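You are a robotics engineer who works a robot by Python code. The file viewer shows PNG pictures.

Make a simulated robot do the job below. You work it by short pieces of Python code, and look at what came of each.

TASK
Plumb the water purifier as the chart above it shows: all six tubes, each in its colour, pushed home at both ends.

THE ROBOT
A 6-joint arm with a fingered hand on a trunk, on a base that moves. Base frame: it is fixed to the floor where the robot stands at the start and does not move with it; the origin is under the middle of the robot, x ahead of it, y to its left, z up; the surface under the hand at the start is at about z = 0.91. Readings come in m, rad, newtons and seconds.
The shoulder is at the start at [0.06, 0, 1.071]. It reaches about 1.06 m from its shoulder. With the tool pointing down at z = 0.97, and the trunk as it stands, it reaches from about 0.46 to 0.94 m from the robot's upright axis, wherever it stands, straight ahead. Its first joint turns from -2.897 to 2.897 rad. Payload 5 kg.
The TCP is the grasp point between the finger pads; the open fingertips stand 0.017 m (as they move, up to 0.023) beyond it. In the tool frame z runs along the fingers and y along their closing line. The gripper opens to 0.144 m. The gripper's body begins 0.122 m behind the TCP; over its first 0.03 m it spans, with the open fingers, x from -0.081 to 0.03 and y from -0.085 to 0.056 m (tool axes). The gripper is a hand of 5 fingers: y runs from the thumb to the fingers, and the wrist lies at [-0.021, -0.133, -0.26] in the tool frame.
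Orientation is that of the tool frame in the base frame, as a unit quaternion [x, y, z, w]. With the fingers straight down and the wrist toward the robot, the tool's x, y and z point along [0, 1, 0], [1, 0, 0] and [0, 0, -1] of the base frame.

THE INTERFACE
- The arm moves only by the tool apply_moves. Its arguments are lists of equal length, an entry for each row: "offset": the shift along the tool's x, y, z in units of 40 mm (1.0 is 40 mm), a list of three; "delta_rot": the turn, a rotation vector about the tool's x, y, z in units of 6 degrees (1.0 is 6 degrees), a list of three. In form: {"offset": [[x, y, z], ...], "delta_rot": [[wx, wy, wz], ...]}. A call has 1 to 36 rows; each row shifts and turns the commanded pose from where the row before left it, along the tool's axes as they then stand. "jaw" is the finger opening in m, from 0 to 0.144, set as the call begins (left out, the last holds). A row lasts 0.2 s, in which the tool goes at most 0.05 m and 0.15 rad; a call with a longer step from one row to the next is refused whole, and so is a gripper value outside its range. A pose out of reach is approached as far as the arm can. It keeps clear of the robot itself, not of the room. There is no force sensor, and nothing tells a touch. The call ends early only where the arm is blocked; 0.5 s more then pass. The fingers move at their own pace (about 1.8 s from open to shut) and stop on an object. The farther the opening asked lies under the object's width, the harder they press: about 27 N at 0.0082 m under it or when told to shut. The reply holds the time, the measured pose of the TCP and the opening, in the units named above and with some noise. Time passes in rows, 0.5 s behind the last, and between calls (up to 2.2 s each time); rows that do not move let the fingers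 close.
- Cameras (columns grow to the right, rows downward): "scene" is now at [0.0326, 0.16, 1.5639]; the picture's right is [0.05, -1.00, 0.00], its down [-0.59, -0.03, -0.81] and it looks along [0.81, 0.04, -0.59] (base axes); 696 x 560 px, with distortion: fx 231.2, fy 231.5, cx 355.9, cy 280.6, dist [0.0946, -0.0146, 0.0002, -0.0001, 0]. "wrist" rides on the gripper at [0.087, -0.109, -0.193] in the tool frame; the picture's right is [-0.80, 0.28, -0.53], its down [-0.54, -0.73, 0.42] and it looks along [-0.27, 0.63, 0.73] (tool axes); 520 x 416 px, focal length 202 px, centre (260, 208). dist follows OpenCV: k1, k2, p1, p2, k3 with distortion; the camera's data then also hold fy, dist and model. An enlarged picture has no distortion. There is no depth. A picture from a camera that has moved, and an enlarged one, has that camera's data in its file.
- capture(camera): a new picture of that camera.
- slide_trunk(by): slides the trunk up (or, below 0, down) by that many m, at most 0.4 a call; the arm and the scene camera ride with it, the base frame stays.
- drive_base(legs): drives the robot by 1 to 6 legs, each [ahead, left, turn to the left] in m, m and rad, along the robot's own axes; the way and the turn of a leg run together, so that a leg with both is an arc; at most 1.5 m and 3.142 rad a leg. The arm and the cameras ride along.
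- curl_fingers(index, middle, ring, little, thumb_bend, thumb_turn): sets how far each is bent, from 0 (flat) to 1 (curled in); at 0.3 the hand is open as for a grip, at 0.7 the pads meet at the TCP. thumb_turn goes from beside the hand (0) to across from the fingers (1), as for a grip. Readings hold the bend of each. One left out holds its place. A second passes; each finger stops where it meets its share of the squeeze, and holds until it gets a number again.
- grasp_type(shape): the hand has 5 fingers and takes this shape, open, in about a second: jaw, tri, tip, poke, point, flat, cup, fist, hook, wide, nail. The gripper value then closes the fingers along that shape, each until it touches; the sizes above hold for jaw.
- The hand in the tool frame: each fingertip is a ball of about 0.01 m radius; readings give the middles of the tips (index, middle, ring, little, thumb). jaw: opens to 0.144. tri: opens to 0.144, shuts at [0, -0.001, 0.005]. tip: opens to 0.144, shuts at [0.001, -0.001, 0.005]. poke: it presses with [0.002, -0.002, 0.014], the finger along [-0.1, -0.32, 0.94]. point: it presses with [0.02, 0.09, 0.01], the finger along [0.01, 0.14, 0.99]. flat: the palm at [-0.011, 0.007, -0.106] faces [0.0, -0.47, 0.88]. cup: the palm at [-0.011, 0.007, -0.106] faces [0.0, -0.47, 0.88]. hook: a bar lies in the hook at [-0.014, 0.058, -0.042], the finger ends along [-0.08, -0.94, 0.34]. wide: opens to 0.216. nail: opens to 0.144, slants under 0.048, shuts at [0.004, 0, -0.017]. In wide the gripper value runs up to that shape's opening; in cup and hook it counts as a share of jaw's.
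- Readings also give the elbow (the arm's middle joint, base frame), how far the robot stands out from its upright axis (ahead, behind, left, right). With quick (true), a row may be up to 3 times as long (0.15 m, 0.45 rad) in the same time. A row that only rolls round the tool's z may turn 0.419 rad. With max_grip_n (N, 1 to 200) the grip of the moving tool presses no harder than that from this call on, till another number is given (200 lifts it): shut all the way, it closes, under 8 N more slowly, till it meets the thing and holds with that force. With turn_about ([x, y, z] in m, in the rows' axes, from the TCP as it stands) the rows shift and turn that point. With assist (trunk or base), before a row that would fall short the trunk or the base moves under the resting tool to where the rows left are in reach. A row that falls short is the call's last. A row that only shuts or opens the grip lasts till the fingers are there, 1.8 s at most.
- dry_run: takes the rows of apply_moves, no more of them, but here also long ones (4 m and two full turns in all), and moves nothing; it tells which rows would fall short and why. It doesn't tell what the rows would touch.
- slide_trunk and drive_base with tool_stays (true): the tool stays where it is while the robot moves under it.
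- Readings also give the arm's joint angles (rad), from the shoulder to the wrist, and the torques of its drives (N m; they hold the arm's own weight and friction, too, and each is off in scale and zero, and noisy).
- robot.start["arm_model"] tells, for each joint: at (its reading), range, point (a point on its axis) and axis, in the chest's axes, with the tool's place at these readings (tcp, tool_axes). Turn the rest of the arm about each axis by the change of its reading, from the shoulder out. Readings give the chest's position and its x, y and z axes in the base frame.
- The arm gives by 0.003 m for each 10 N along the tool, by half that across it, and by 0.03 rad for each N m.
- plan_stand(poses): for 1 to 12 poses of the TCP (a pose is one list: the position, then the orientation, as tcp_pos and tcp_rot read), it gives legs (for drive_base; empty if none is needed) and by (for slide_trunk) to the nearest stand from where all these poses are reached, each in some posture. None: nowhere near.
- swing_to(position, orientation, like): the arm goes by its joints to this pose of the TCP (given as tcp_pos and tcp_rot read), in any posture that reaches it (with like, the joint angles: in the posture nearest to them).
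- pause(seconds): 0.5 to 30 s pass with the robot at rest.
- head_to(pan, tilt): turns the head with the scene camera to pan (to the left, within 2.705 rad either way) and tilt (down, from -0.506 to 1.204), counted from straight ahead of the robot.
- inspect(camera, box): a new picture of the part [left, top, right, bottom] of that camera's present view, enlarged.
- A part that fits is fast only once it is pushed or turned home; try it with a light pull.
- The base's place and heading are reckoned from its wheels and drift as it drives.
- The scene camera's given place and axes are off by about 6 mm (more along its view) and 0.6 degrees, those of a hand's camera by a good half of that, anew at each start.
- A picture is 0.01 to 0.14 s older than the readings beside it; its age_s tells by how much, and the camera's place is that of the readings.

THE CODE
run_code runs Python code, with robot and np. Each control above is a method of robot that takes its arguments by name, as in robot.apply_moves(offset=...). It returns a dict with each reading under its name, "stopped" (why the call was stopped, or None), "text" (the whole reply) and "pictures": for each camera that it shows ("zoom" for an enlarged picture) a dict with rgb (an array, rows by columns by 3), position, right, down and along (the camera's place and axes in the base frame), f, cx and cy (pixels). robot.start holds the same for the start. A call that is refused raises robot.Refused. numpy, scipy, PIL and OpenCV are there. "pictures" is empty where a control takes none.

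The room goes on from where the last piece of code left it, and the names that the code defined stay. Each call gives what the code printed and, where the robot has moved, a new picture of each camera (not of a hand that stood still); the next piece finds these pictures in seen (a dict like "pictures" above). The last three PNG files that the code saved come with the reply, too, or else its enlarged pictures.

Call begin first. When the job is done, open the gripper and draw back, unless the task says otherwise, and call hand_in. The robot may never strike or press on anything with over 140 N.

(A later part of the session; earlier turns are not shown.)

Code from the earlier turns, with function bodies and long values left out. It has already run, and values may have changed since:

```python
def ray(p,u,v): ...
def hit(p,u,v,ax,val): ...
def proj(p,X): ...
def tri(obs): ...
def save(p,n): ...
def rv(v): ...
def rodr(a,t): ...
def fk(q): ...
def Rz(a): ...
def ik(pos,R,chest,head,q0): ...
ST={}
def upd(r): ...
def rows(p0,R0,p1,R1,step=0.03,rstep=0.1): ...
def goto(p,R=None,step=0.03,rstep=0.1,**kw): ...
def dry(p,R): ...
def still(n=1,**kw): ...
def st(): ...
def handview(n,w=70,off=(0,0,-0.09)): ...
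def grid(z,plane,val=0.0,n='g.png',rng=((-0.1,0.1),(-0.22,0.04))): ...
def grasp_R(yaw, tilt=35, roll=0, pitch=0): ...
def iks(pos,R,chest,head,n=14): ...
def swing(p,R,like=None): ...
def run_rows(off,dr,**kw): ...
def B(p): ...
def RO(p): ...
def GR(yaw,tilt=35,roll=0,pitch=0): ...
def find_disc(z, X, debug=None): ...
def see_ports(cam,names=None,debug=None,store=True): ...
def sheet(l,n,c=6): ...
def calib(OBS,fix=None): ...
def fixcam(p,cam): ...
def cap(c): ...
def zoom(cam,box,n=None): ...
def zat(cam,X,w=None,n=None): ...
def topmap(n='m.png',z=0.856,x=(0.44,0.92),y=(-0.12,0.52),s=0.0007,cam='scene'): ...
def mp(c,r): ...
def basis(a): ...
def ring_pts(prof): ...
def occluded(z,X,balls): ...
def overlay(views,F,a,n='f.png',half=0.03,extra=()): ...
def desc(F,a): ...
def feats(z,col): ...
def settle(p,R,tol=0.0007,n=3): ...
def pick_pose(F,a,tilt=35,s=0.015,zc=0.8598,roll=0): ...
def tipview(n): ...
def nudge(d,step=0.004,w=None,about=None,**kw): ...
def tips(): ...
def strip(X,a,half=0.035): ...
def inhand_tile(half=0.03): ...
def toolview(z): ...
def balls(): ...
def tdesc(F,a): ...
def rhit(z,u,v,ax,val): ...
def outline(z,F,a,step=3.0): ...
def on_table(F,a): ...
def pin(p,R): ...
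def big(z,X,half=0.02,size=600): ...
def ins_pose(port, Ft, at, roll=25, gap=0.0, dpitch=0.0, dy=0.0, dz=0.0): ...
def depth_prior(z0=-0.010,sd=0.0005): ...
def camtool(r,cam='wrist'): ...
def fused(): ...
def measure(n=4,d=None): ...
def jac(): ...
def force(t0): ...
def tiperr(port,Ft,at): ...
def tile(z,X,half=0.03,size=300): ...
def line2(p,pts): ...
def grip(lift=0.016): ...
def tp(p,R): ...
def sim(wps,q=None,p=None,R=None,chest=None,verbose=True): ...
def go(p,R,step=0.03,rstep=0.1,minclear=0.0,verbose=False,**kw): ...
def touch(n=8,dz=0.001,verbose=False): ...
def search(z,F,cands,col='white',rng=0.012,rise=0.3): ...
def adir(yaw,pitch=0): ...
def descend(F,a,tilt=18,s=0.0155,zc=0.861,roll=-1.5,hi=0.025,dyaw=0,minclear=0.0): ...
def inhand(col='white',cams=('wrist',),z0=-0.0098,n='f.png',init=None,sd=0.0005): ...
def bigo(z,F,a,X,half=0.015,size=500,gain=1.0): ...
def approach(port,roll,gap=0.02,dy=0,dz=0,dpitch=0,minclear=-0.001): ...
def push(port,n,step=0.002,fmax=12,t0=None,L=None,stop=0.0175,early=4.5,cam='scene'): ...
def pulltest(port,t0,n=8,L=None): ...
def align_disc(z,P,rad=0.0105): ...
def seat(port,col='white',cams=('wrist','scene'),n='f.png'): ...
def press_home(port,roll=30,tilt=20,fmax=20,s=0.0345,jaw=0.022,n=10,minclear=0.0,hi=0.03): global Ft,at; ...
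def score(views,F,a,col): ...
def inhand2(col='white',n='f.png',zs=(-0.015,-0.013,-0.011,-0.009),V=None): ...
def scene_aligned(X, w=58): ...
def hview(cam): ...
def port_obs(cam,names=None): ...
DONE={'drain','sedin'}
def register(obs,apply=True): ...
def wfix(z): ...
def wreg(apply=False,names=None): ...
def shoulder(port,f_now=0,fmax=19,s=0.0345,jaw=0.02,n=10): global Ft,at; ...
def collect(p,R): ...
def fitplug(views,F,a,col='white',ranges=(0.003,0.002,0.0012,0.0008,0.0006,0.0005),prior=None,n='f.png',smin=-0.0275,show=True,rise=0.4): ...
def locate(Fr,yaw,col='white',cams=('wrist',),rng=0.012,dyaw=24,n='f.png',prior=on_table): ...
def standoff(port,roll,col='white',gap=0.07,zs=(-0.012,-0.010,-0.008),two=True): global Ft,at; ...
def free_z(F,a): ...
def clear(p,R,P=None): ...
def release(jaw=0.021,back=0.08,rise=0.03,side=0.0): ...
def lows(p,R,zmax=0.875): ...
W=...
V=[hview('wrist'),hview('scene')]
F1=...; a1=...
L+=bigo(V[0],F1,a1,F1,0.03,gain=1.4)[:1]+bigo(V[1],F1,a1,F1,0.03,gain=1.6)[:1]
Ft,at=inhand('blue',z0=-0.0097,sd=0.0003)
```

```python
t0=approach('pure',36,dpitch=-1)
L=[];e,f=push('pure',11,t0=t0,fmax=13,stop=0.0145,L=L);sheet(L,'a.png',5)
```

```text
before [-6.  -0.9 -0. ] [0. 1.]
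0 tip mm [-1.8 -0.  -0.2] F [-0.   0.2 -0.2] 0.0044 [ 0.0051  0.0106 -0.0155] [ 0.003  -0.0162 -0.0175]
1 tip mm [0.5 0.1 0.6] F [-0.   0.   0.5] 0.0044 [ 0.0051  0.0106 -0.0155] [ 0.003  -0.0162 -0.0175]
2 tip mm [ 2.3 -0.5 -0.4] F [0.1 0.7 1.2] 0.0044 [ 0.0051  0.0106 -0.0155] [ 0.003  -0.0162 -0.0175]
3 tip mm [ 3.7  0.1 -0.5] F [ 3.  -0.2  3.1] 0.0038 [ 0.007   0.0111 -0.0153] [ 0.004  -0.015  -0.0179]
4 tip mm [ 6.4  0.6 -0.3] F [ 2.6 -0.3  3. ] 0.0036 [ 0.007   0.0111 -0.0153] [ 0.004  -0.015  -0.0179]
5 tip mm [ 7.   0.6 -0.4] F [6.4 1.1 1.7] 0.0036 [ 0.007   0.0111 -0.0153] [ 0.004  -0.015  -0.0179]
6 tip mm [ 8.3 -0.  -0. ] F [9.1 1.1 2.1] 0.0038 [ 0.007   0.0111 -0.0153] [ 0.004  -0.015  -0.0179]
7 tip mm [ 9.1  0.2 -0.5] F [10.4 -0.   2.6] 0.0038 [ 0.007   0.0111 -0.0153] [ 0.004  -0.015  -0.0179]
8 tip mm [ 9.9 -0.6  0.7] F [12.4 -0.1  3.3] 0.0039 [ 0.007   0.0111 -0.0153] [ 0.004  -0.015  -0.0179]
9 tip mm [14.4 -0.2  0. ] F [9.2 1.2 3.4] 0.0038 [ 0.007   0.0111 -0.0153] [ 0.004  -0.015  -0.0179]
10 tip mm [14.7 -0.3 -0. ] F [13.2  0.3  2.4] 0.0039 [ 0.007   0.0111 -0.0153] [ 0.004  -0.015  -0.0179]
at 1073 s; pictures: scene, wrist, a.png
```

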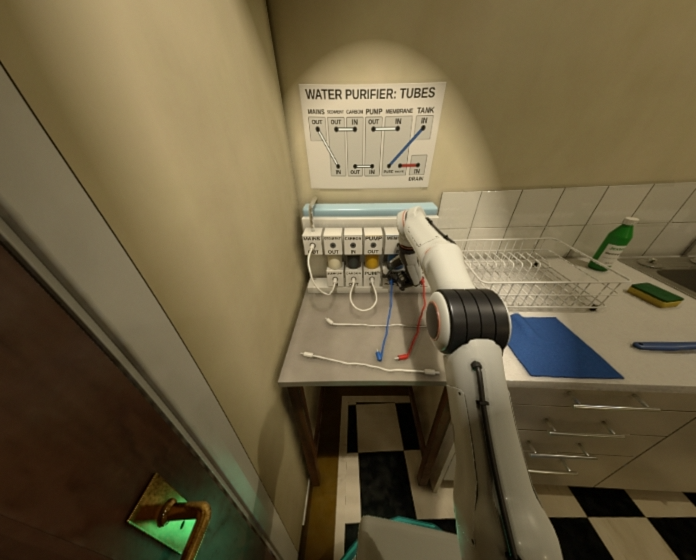

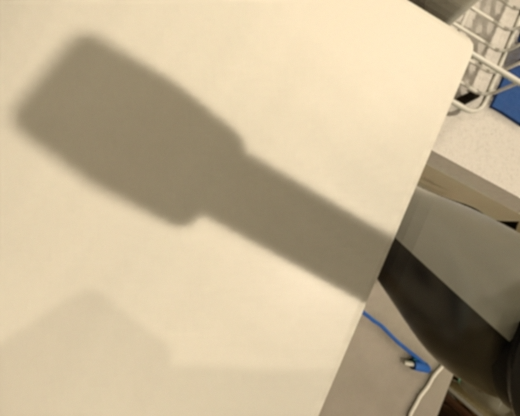

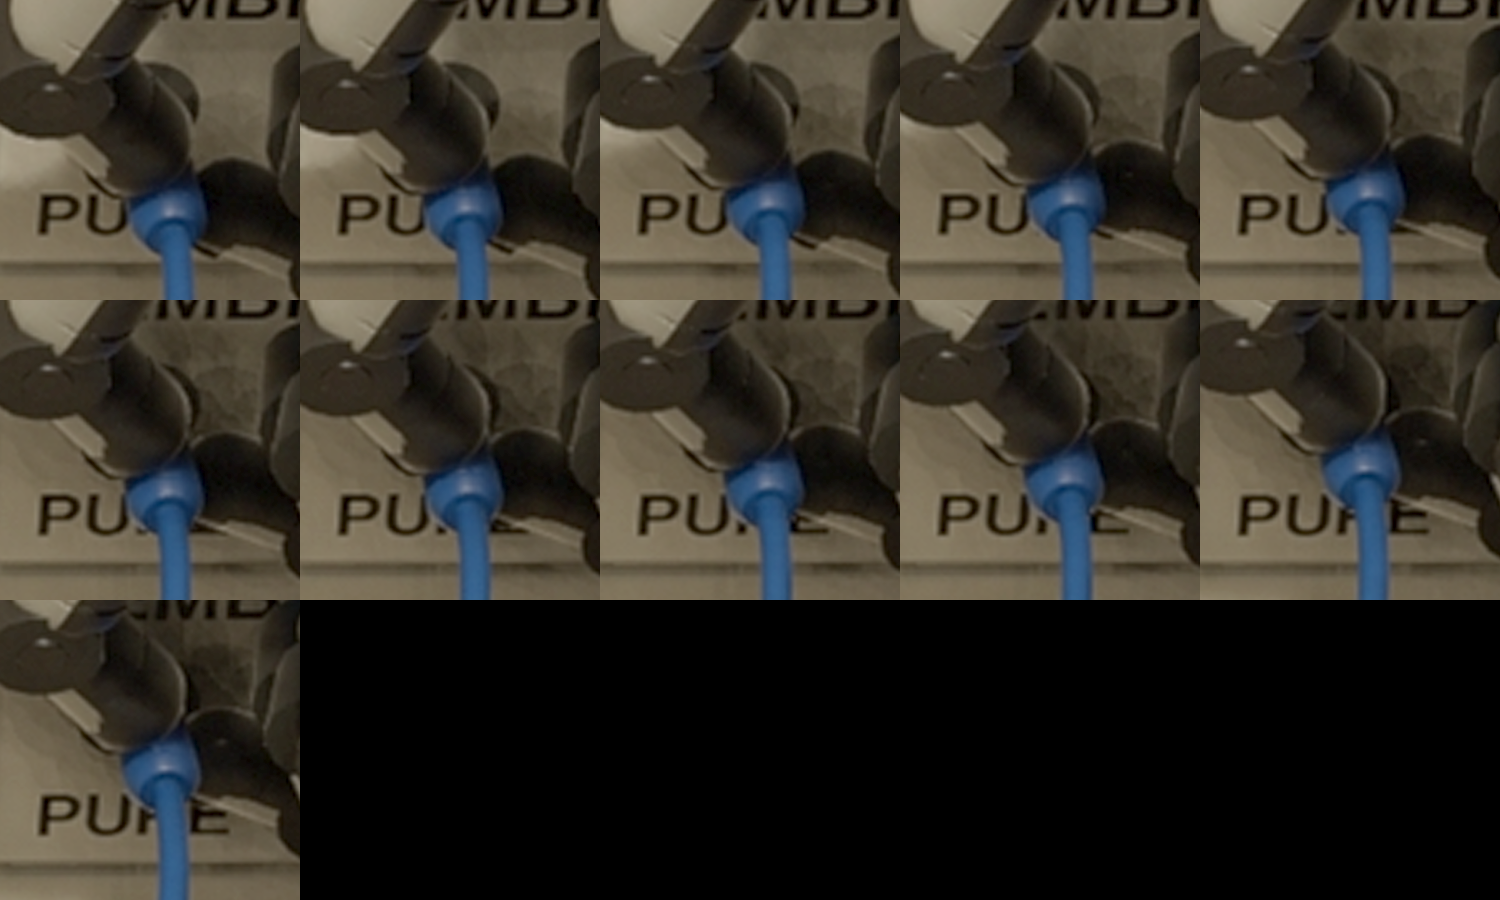

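```python
shoulder('pure',f[0],jaw=0.019)
release(jaw=0.021,back=0.08,rise=0.04)
go(*pin([0.74,0.09,1.0],GR(30,30,45)),verbose=True);measure(2)
print(seat('pure','blue'))
DONE.add('pure')
```

```text
open 0.0192 [ 0.0041  0.0199 -0.0147] [ 0.0044 -0.0207 -0.0173]
shut 0.0 [ 0.0049  0.0087 -0.0156] [ 0.003  -0.0135 -0.0169] [0.8 0.5 1.2]
0 tip mm [11.4  0.2 -1. ] F [5.5 0.  1.5] 0.0 [ 0.0059  0.0072 -0.0153] [ 0.0042 -0.0118 -0.0171]
1 tip mm [12.  -0.2 -1.6] F [ 9.5 -0.5  1.2] 0.0 [ 0.0065  0.0085 -0.0163] [ 0.0046 -0.0114 -0.019 ]
2 tip mm [11.7 -0.4 -1.7] F [13.  -0.5  1.9] 0.0 [ 0.0057  0.0091 -0.0145] [ 0.0046 -0.0114 -0.019 ]
3 tip mm [12.2 -0.4 -1.8] F [16.1 -0.4  1.5] 0.0 [ 0.0051  0.0078 -0.015 ] [ 0.0028 -0.0112 -0.0183]
4 tip mm [13.5 -0.9 -0.3] F [18.9 -0.2  3.3] 0.0 [ 0.0051  0.0078 -0.015 ] [ 0.0012 -0.0123 -0.0177]
5 tip mm [14.8 -1.7 -0.7] F [22.2  0.   4.3] 0.0 [ 0.0051  0.0078 -0.015 ] [ 0.0013 -0.0122 -0.0177]
unloaded [ 1.9 -0.8  2.4]
released 0.0213 [ 0.0024  0.021  -0.0163] [ 0.0028 -0.0216 -0.0181]
q [ 0.06  0.27  0.    1.51 -0.01  1.32  0.71] err 0.000 dq 0.13 min|q6| 1.32 margin 1.05 [(0.089, 'rack', 'palm'), (0.106, 'counter', 'lMCP')]
pure gap mm {'wrist': np.float64(0.5), 'scene': np.float64(0.9)}
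[np.float64(0.5), np.float64(0.9)]
at 1097 s; pictures: scene, wrist, f.png
```

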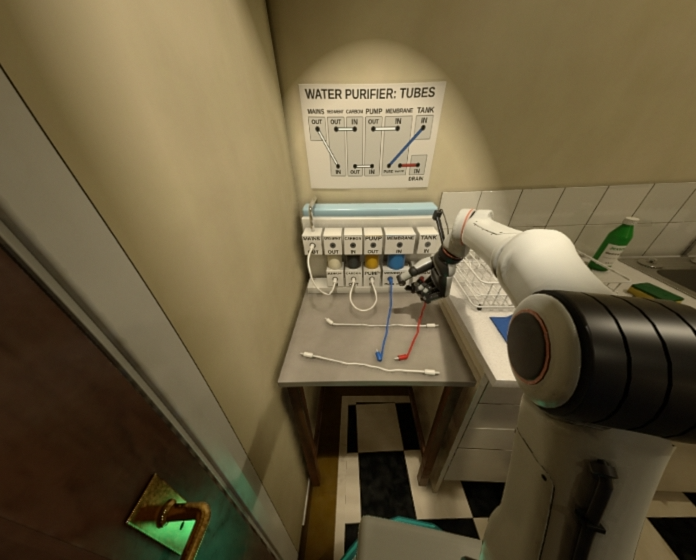

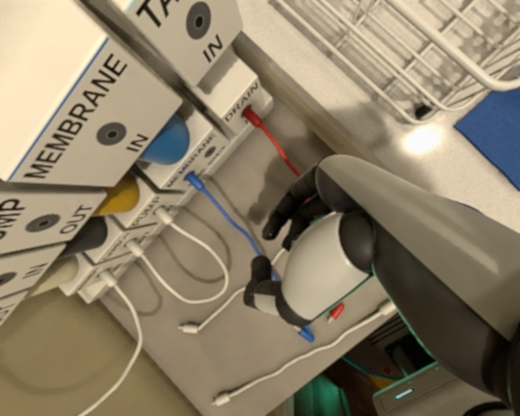

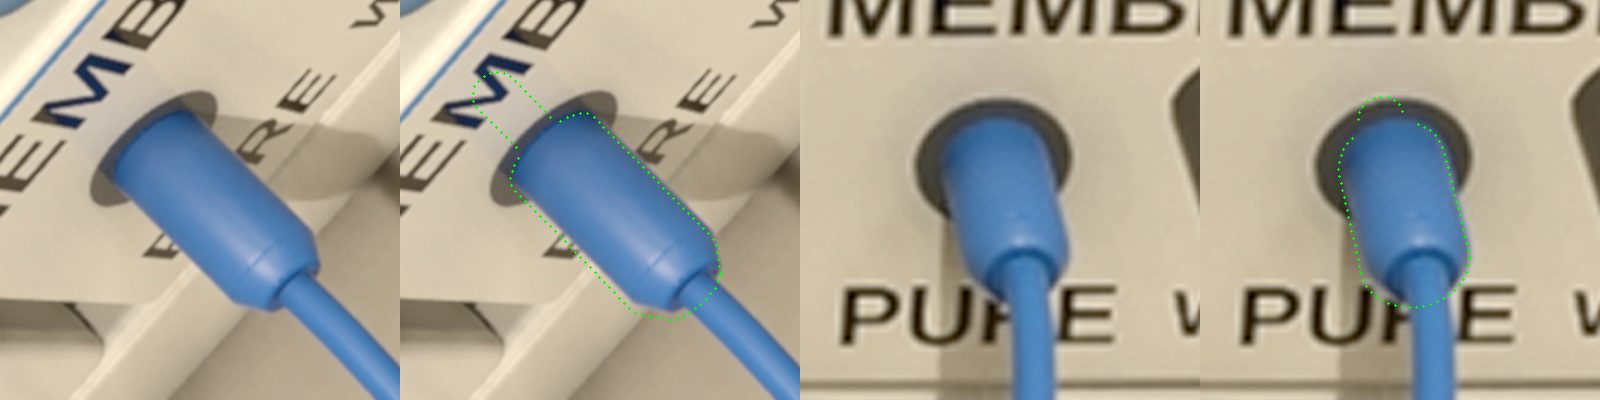

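```python
go(*pin([0.58,-0.02,1.12],GR(80,35,10)),verbose=True);topmap()
z=zat('scene',B([0.57,0.16,0.856]),30,'b.png')
```

```text
q [ 0.48 -0.07  0.    1.69  0.24  1.55 -0.76] err 0.000 dq 0.14 min|q6| 1.29 margin 0.87 [(0.044, 'rack', 'lMCP'), (0.105, 'counter', 'lMCP')]
at 1100 s; pictures: scene, wrist, m.png, b.png
```

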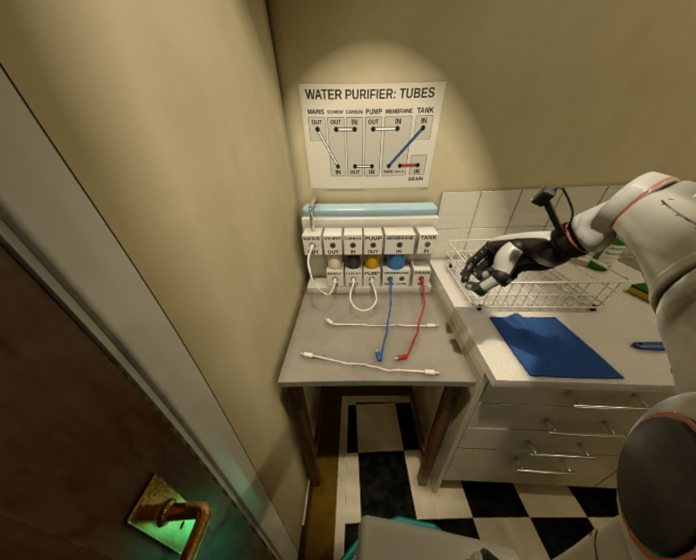

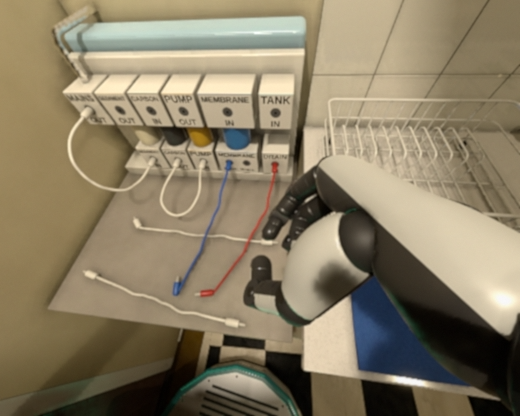

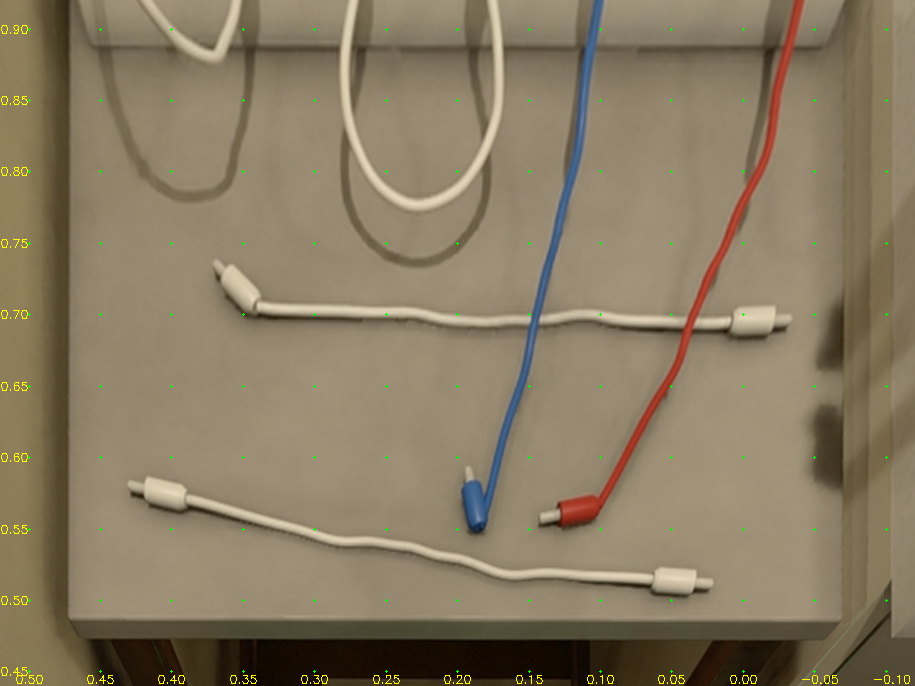

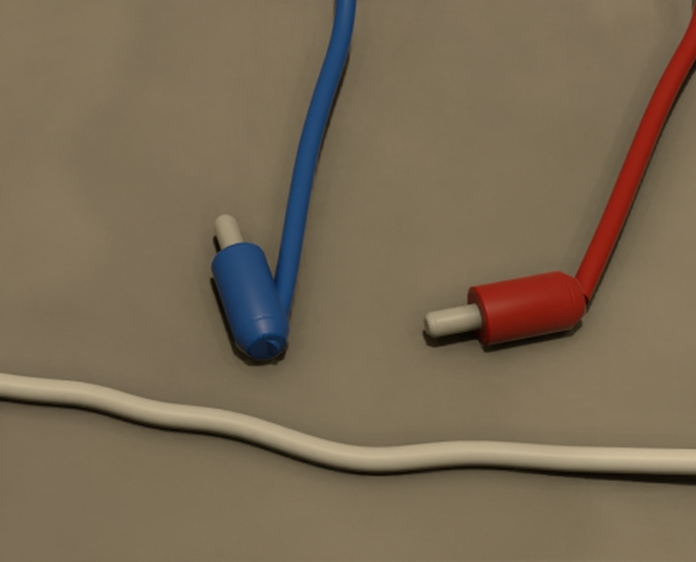

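```python
still(1,jaw=0.025)
R=GR(100,19,-1.5)
print(lows(*pin([0.564,0.112,0.862],R)))
go(*pin([0.58,0.06,1.0],GR(95,25,0)));go(*pin([0.568,0.092,0.90],R),verbose=True)
F,a=locate([0.561,0.128],100,'red')
```

```text
[('itip', [0.578, 0.116, 0.862], 0.8519), ('iDIP', [0.603, 0.119, 0.867], 0.8563), ('ttip', [0.549, 0.109, 0.862], 0.8514), ('tIP', [0.524, 0.1, 0.865], 0.8505)]
q [ 0.2  -0.13  0.    2.26  0.7   0.86 -1.26] err 0.000 dq 0.07 min|q6| 0.86 margin 0.30 [(0.04, 'table', 'tIP'), (0.097, 'rack', 'lMCP')]
F [0.5578 0.1308 0.8564] yaw 102.4 pitch 0.2 score 2.32
at 1106 s; pictures: scene, wrist, f.png
```

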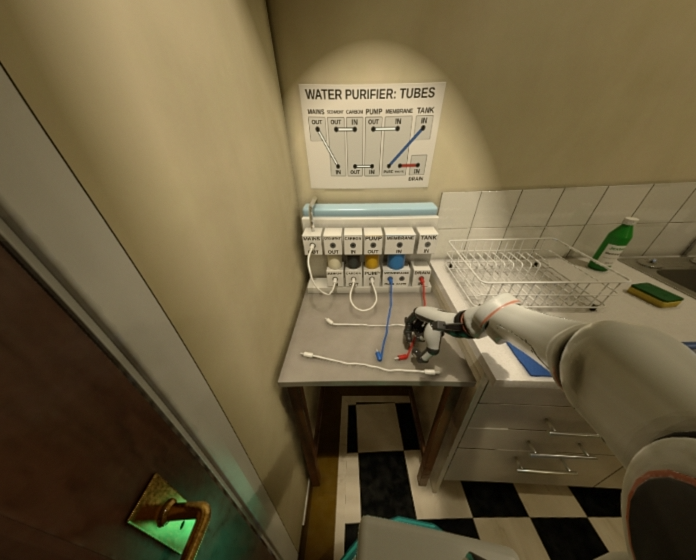

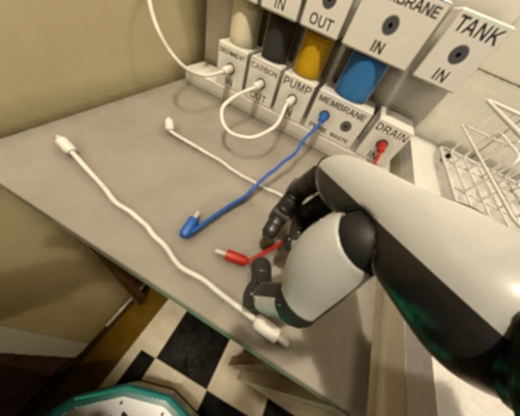

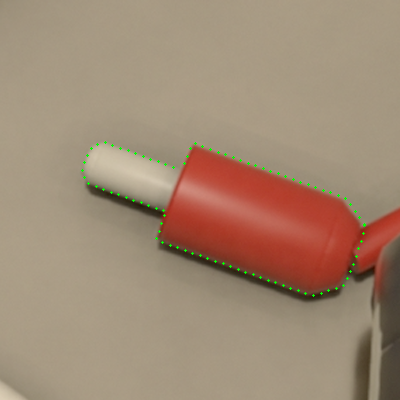

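```python
still(3,jaw=0.022)
pg,R=descend(F+B([0.0015,0,0]),a,tilt=19,roll=-1)
ok=grip();print(ok)
if ok:
    r=still(3,jaw=0.0,max_grip_n=21);print(r['opening'],*tips())
    Ft,at=inhand('red')
```

```text
q [ 0.15 -0.12  0.    2.29  0.72  0.83 -1.27] err 0.000 dq 0.05 min|q6| 0.83 margin 0.27 [(0.026, 'table', 'tIP'), (0.12, 'counter', 'lMCP')]
q [ 0.14 -0.09  0.    2.32  0.8   0.78 -1.34] err 0.000 dq 0.07 min|q6| 0.78 margin 0.25 [(0.005, 'table', 'tIP'), (0.113, 'counter', 'palm2')]
touch 4 [0.5646 0.1169 0.8616] [-0.7 -0.5 -2. ] 0.0011
shut 0.0075 [ 0.0045  0.0138 -0.0168] [ 0.0034 -0.0181 -0.0176]
lifted 0.0072 [ 0.0045  0.0138 -0.0168] [ 0.004  -0.0179 -0.017 ]
True
0.0055 [ 0.005   0.0108 -0.0164] [ 0.0024 -0.017  -0.0187]
tool F [ 0.0134 -0.0011 -0.0046] a [0.8745 0.022  0.4846] tilt 29.0 side 1.3 pivot [ 0.004  -0.0013 -0.0098] open 0.0055 [ 0.005   0.0108 -0.0164] [ 0.0024 -0.017  -0.0187]
at 1120 s; pictures: scene, wrist, a.png, f.png
```

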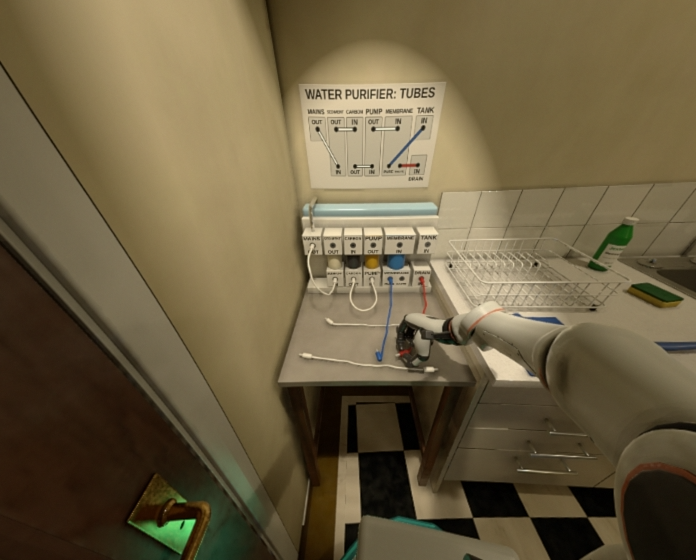

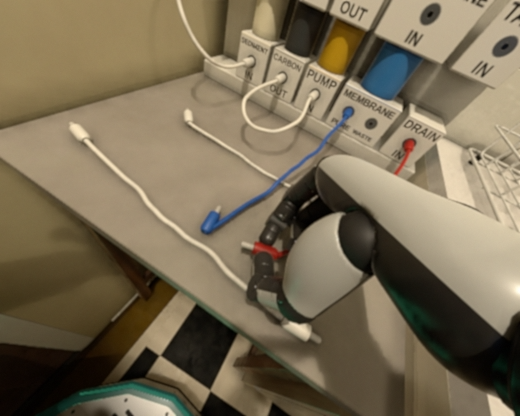

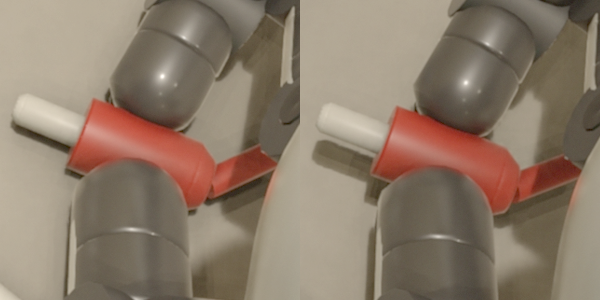

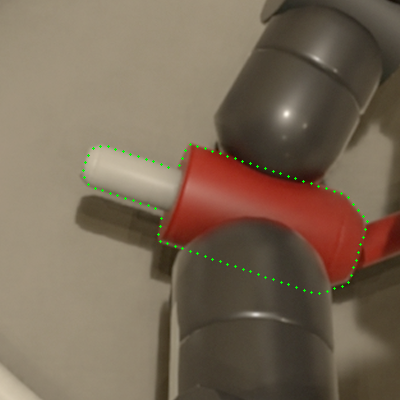

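```python
W=[pin([0.585,0.11,0.92],GR(98,22,0)),pin([0.64,0.10,0.955],GR(60,22,8)),pin([0.72,0.08,0.955],GR(20,22,15)),pin([0.77,0.07,0.94],GR(0,20,20))]
ok,q=sim(W)
if ok:
    for w in W: go(*w,step=0.012,rstep=0.06);print(ST['r']['opening'],*tips())
    measure(2)
    Ft,at=inhand2('red',zs=(-0.012,-0.010,-0.008))
    zoom('scene',[320,210,470,380],'b.png')
```

```text
q [ 0.15 -0.11  0.    2.2   0.65  0.87 -1.11] err 0.000 dq 0.10 min|q6| 0.83 margin 0.31 [(0.039, 'table', 'tIP'), (0.117, 'counter', 'lMCP')]
q [-0.05 -0.13  0.    2.09 -0.05  0.67  0.33] err 0.000 dq 0.23 min|q6| 0.65 margin 0.37 [(0.065, 'table', 'itip'), (0.109, 'counter', 'lPIP')]
q [-0.19  0.11  0.    1.8  -0.65  0.98  1.38] err 0.000 dq 0.17 min|q6| 0.68 margin 0.50 [(0.089, 'table', 'iDIP'), (0.106, 'counter', 'lPIP')]
q [-0.2   0.32  0.    1.54 -0.72  1.22  1.62] err 0.000 dq 0.07 min|q6| 1.04 margin 0.83 [(0.071, 'table', 'iDIP'), (0.084, 'pure', 'tIP')]
0.0055 [ 0.005   0.0108 -0.0164] [ 0.0024 -0.017  -0.0187]
0.0053 [ 0.005   0.0108 -0.0164] [ 0.0032 -0.0163 -0.0181]
0.0052 [ 0.005   0.0108 -0.0164] [ 0.0032 -0.0163 -0.0181]
0.0052 [ 0.005   0.0108 -0.0164] [ 0.0032 -0.0163 -0.0181]
scene shift px [[1.3, -0.1]]
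[2.64 2.4 ] tool F [ 0.014  -0.0019 -0.004 ] a [0.8958 0.0192 0.444 ] tilt 26.4 side 1.1 pivot [ 0.004  -0.0021 -0.009 ]
[2.66 2.37] tool F [ 0.0139 -0.0018 -0.004 ] a [0.8957 0.0172 0.4444] tilt 26.4 side 1.0 pivot [ 0.004  -0.002  -0.0089]
[2.68 2.31] tool F [ 0.0138 -0.0016 -0.0036] a [0.8963 0.0131 0.4433] tilt 26.3 side 0.7 pivot [ 0.004  -0.0017 -0.0084]
open 0.0052 [ 0.005   0.0108 -0.0164] [ 0.0032 -0.0163 -0.0181]
at 1131 s; pictures: scene, wrist, f.png, b.png
```

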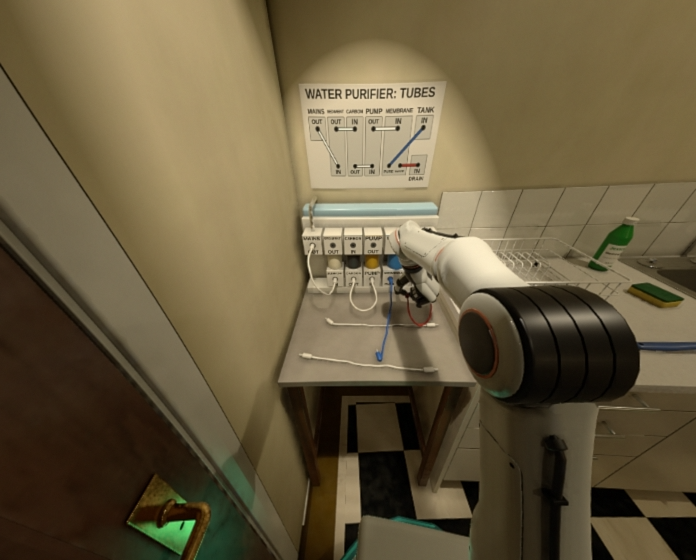

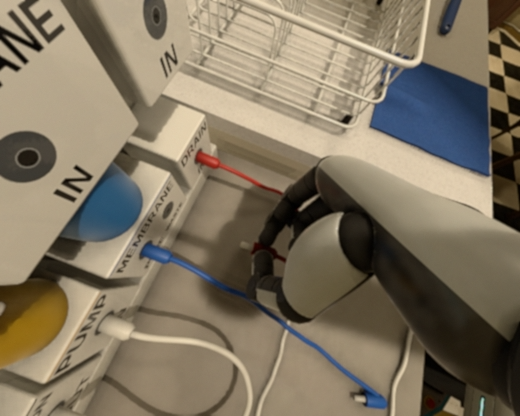

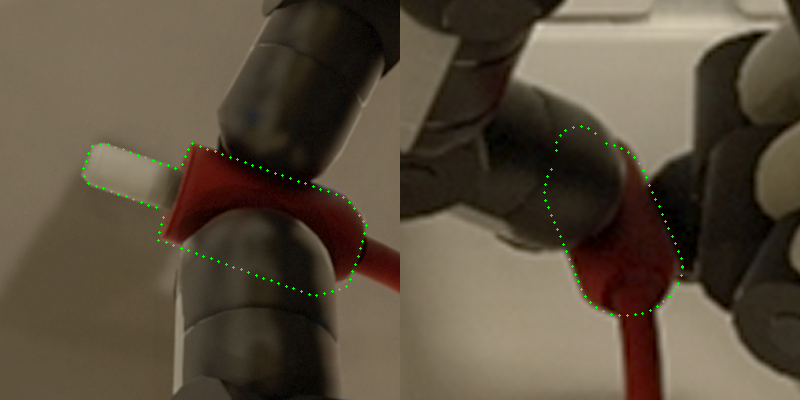

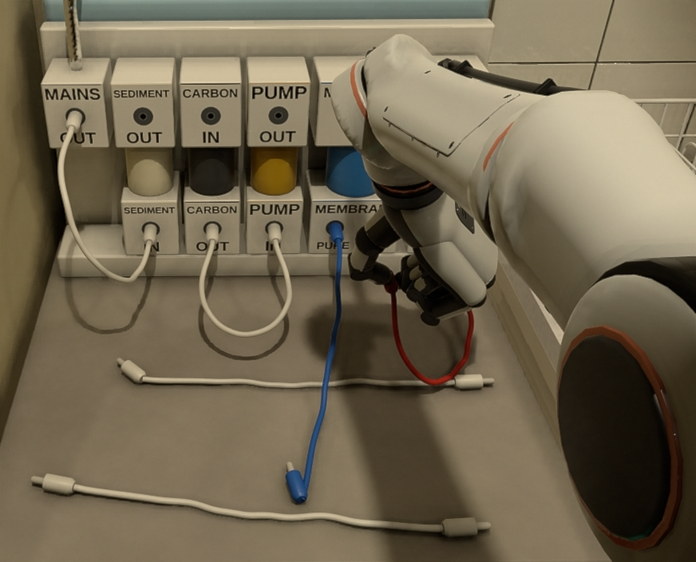

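```python
for roll in (15,20,25,30,35,40):
    p,R=ins_pose('waste',Ft,at,roll,gap=0.0)
    print(roll,clear(p,R)[:5])
```

```text
15 [(0.002, 'pure', 'tIP'), (0.005, 'blocks', 'itip'), (0.008, 'drain', 'iPIP'), (0.037, 'plinth', 'iDIP'), (0.066, 'pumpin', 'tIP')]
20 [(0.003, 'drain', 'iPIP'), (0.005, 'blocks', 'itip'), (0.006, 'pure', 'tIP'), (0.033, 'plinth', 'iDIP'), (0.062, 'table', 'iDIP')]
25 [(-0.0, 'drain', 'iPIP'), (0.005, 'blocks', 'itip'), (0.009, 'pure', 'tIP'), (0.03, 'plinth', 'iDIP'), (0.059, 'table', 'iDIP')]
30 [(-0.003, 'drain', 'iPIP'), (0.005, 'blocks', 'itip'), (0.013, 'pure', 'tIP'), (0.027, 'plinth', 'iDIP'), (0.055, 'table', 'iDIP')]
35 [(-0.003, 'drain', 'iPIP'), (0.005, 'blocks', 'itip'), (0.016, 'pure', 'tIP'), (0.023, 'plinth', 'iDIP'), (0.052, 'table', 'iDIP')]
40 [(-0.001, 'drain', 'iPIP'), (0.005, 'blocks', 'itip'), (0.02, 'plinth', 'iDIP'), (0.02, 'pure', 'tIP'), (0.048, 'table', 'iDIP')]
at 1131 s; pictures: none, as the robot has not moved
```

```python
standoff('waste',19,'red',gap=0.055)
```

```text
q [-0.2   0.4   0.    1.48 -0.75  1.09  1.75] err 0.000 dq 0.07 min|q6| 1.09 margin 1.06 [(0.036, 'pure', 'tIP'), (0.039, 'drain', 'iPIP')]
scene shift px [[1.1, -0.1]]
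tool F [ 0.0139 -0.0019 -0.0048] a [0.8953 0.0302 0.4444] tilt 26.4 side 1.7 pivot [ 0.004  -0.0022 -0.0098] open 0.005 [ 0.005   0.0108 -0.0164] [ 0.0032 -0.0163 -0.0181]
[2.75 2.44] tool F [ 0.0137 -0.0018 -0.0045] a [0.9013 0.0384 0.4315] tilt 25.6 side 2.2 pivot [ 0.004  -0.0022 -0.0092]
[2.75 2.44] tool F [ 0.0136 -0.0016 -0.0042] a [0.8979 0.0422 0.4381] tilt 26.0 side 2.4 pivot [ 0.004  -0.0021 -0.0089]
[2.8  2.31] tool F [ 0.0134 -0.0013 -0.0037] a [0.894  0.0404 0.4463] tilt 26.5 side 2.3 pivot [ 0.004  -0.0017 -0.0084]
open 0.005 [ 0.005   0.0108 -0.0164] [ 0.0032 -0.0163 -0.0181]
(array([-0.0413, -0.0008, -0.    ]), array([-1.2794,  0.3227])) wrist only (array([-0.0413, -0.0006,  0.0002]), array([-0.5719, -0.2985]))
q [-0.19  0.57  0.    1.22 -0.74  1.18  1.64] err 0.000 dq 0.13 min|q6| 1.13 margin 1.19 [(0.004, 'blocks', 'itip'), (0.004, 'drain', 'iPIP')]
at 1137 s; pictures: scene, wrist, g.png, f.png, a.png
```

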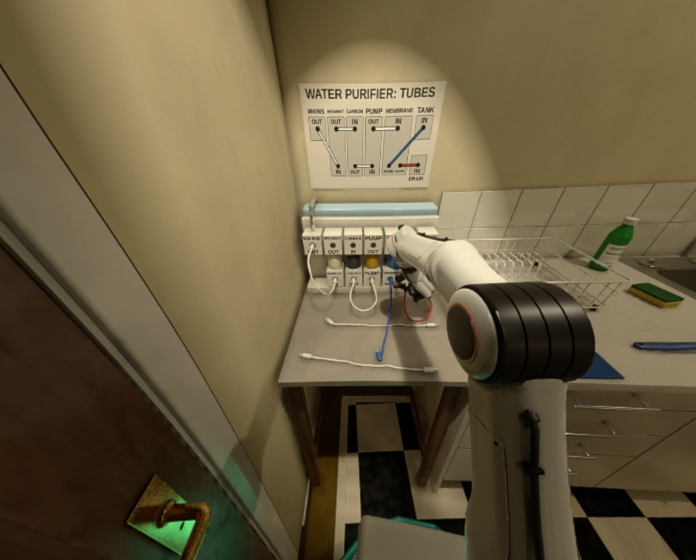

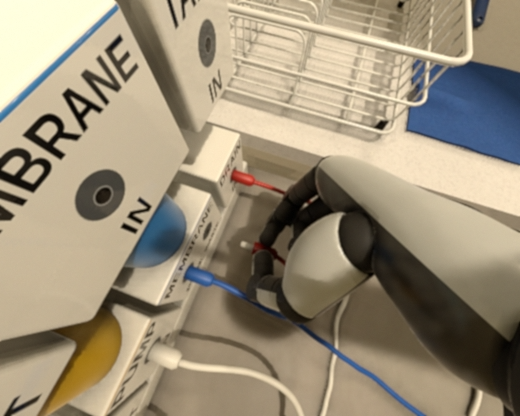

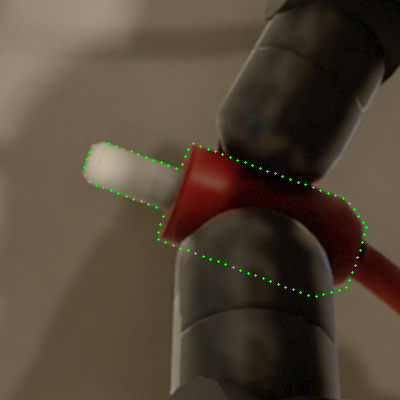

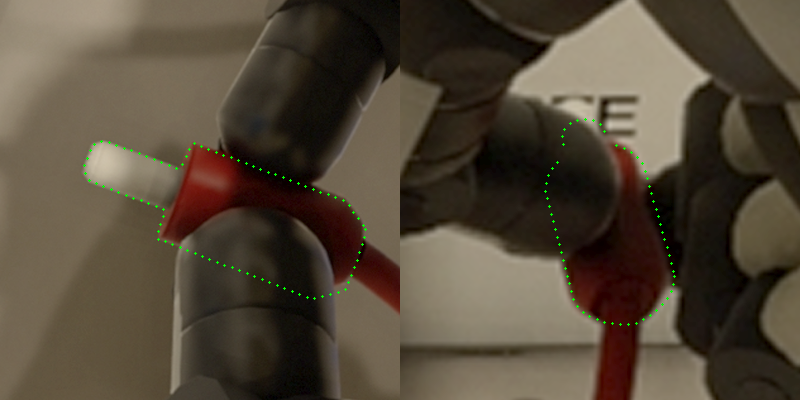

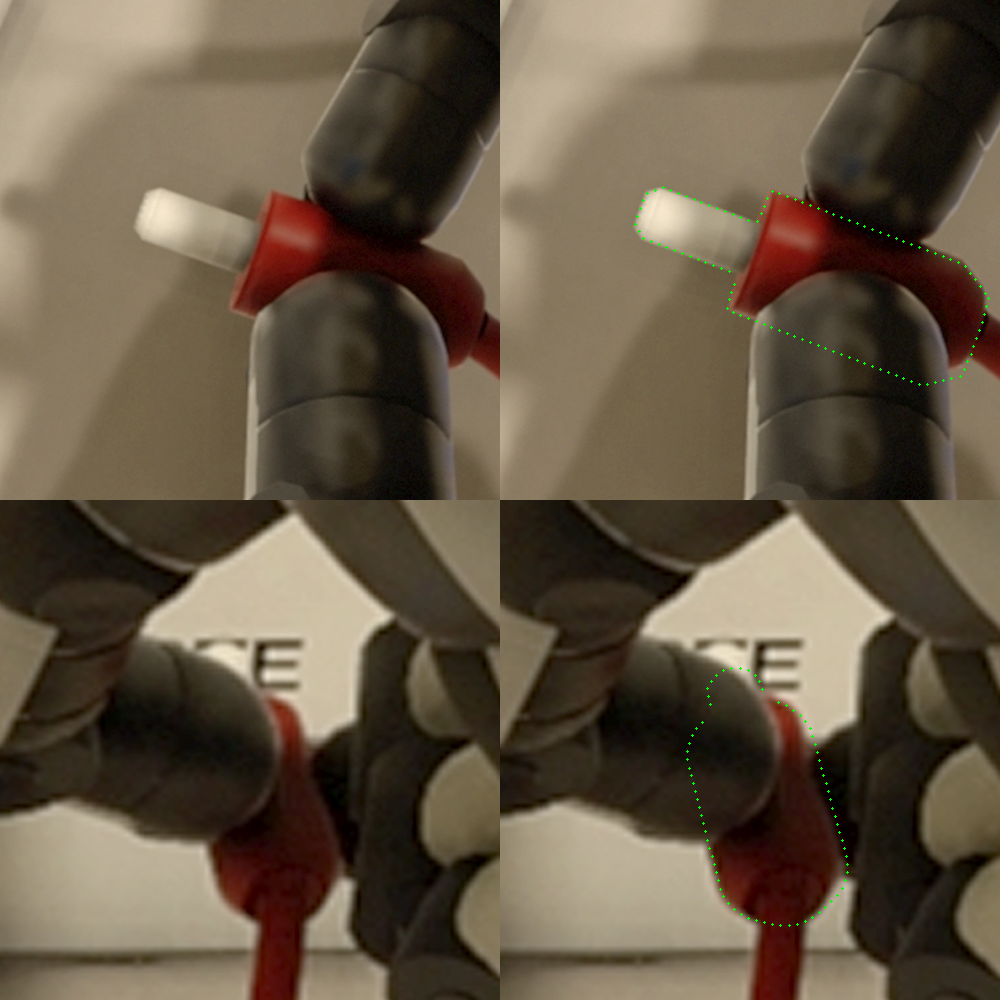

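```python
go(*ins_pose('waste',Ft,at,-5,gap=0.06,dz=0.03),step=0.008,rstep=0.04,verbose=True);measure(4)
V=[hview('wrist'),hview('scene')]
F2,a2=inhand2('red',V=V,zs=(-0.012,-0.010,-0.008))
sheet(bigo(V[0],F2,a2,F2,0.03,gain=1.3)+bigo(V[1],F2,a2,F2,0.03,gain=1.3),'a.png',2)
```

```text
q [-0.36  0.44  0.    1.46 -1.28  1.34  1.86] err 0.000 dq 0.12 min|q6| 1.14 margin 1.09 [(0.038, 'pure', 'tIP'), (0.04, 'drain', 'iDIP')]
scene shift px [[1.2, -0.3], [1.0, -0.1]]
[2.46 0.52] tool F [ 0.0133 -0.0004 -0.0025] a [ 0.928  -0.0026  0.3727] tilt 21.9 side -0.1 pivot [ 0.004  -0.0003 -0.0062]
[2.45 0.51] tool F [ 0.0131 -0.0001 -0.0022] a [0.9147 0.0182 0.4037] tilt 23.8 side 1.0 pivot [ 0.004  -0.0003 -0.0062]
[2.45 0.49] tool F [ 0.0132 -0.0003 -0.0025] a [0.9144 0.0189 0.4044] tilt 23.9 side 1.1 pivot [ 0.004  -0.0005 -0.0066]
open 0.0049 [ 0.005   0.0108 -0.0164] [ 0.0032 -0.0163 -0.0181]
at 1144 s; pictures: scene, wrist, f.png, a.png
```

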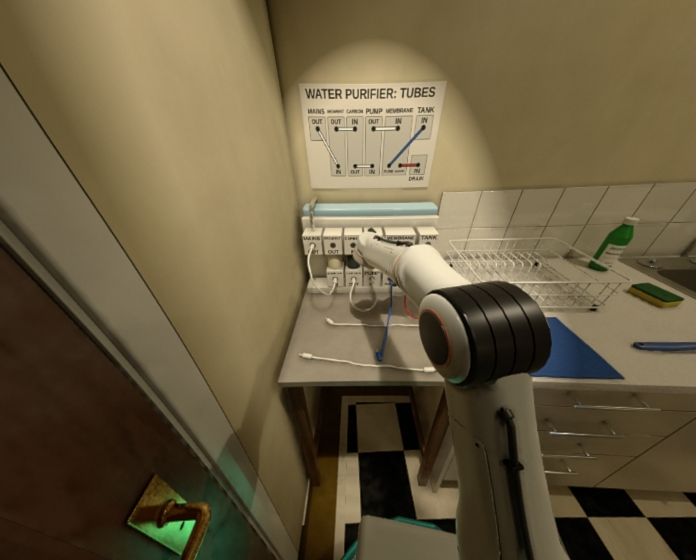

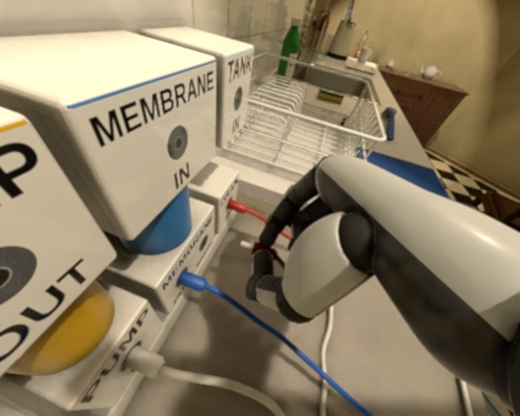

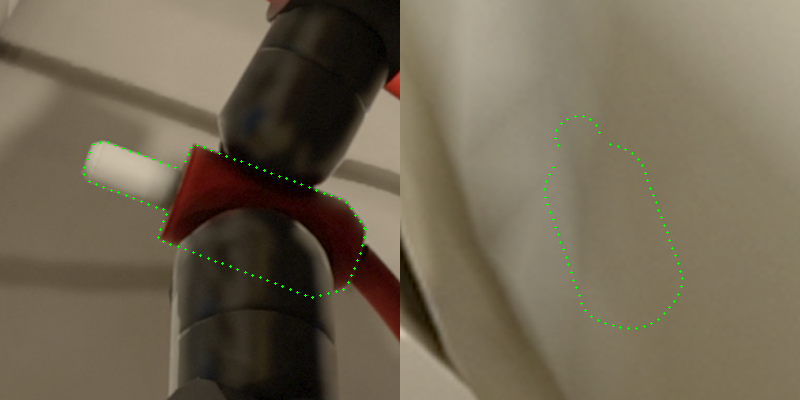

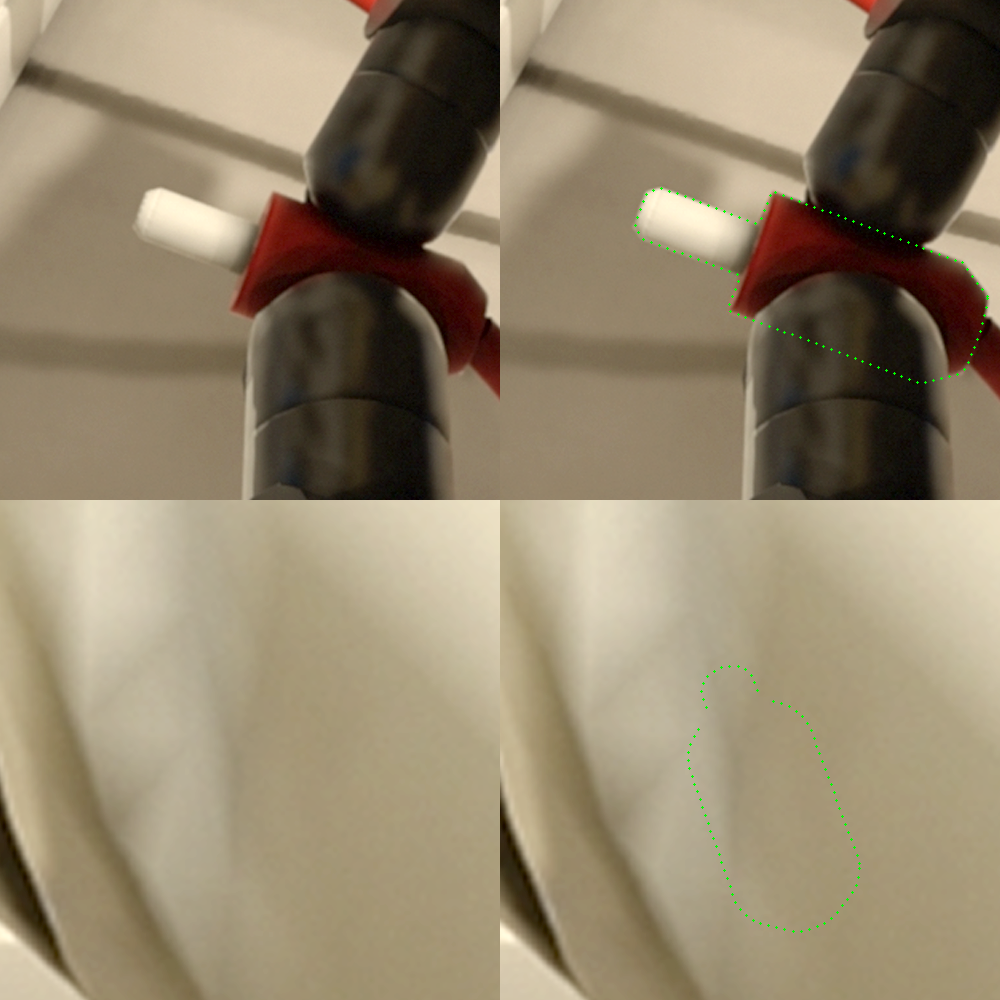

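```python
go(*pin([0.79,0.065,0.96],GR(32,26,15)),step=0.008,rstep=0.05,verbose=True);measure(4)
V=[hview('wrist'),hview('scene')]
F2,a2=inhand2('red',V=V,zs=(-0.012,-0.010,-0.008))
sheet(bigo(V[0],F2,a2,F2,0.03,gain=1.3)+bigo(V[1],F2,a2,F2,0.03,gain=1.3),'a.png',2)
```

```text
q [-0.09  0.26  0.    1.61 -0.41  0.85  1.04] err 0.000 dq 0.19 min|q6| 0.85 margin 0.95 [(0.053, 'pure', 'tIP'), (0.055, 'drain', 'iDIP')]
scene shift px [[1.3, -0.2], [1.2, -0.2], [1.3, -0.0]]
[2.3  2.58] tool F [ 0.0144 -0.0018 -0.0051] a [0.923  0.025  0.3839] tilt 22.6 side 1.4 pivot [ 0.004  -0.0021 -0.0094]
[2.31 2.55] tool F [ 0.0144 -0.0018 -0.0051] a [0.9272 0.0185 0.3742] tilt 22.0 side 1.1 pivot [ 0.004  -0.002  -0.0093]
[2.29 2.28] tool F [ 0.0147 -0.0025 -0.0063] a [ 0.9489 -0.0154  0.3152] tilt 18.4 side -0.9 pivot [ 0.004  -0.0023 -0.0099]
open 0.005 [ 0.0047  0.0095 -0.0169] [ 0.0032 -0.0163 -0.0181]
at 1151 s; pictures: scene, wrist, f.png, a.png
```

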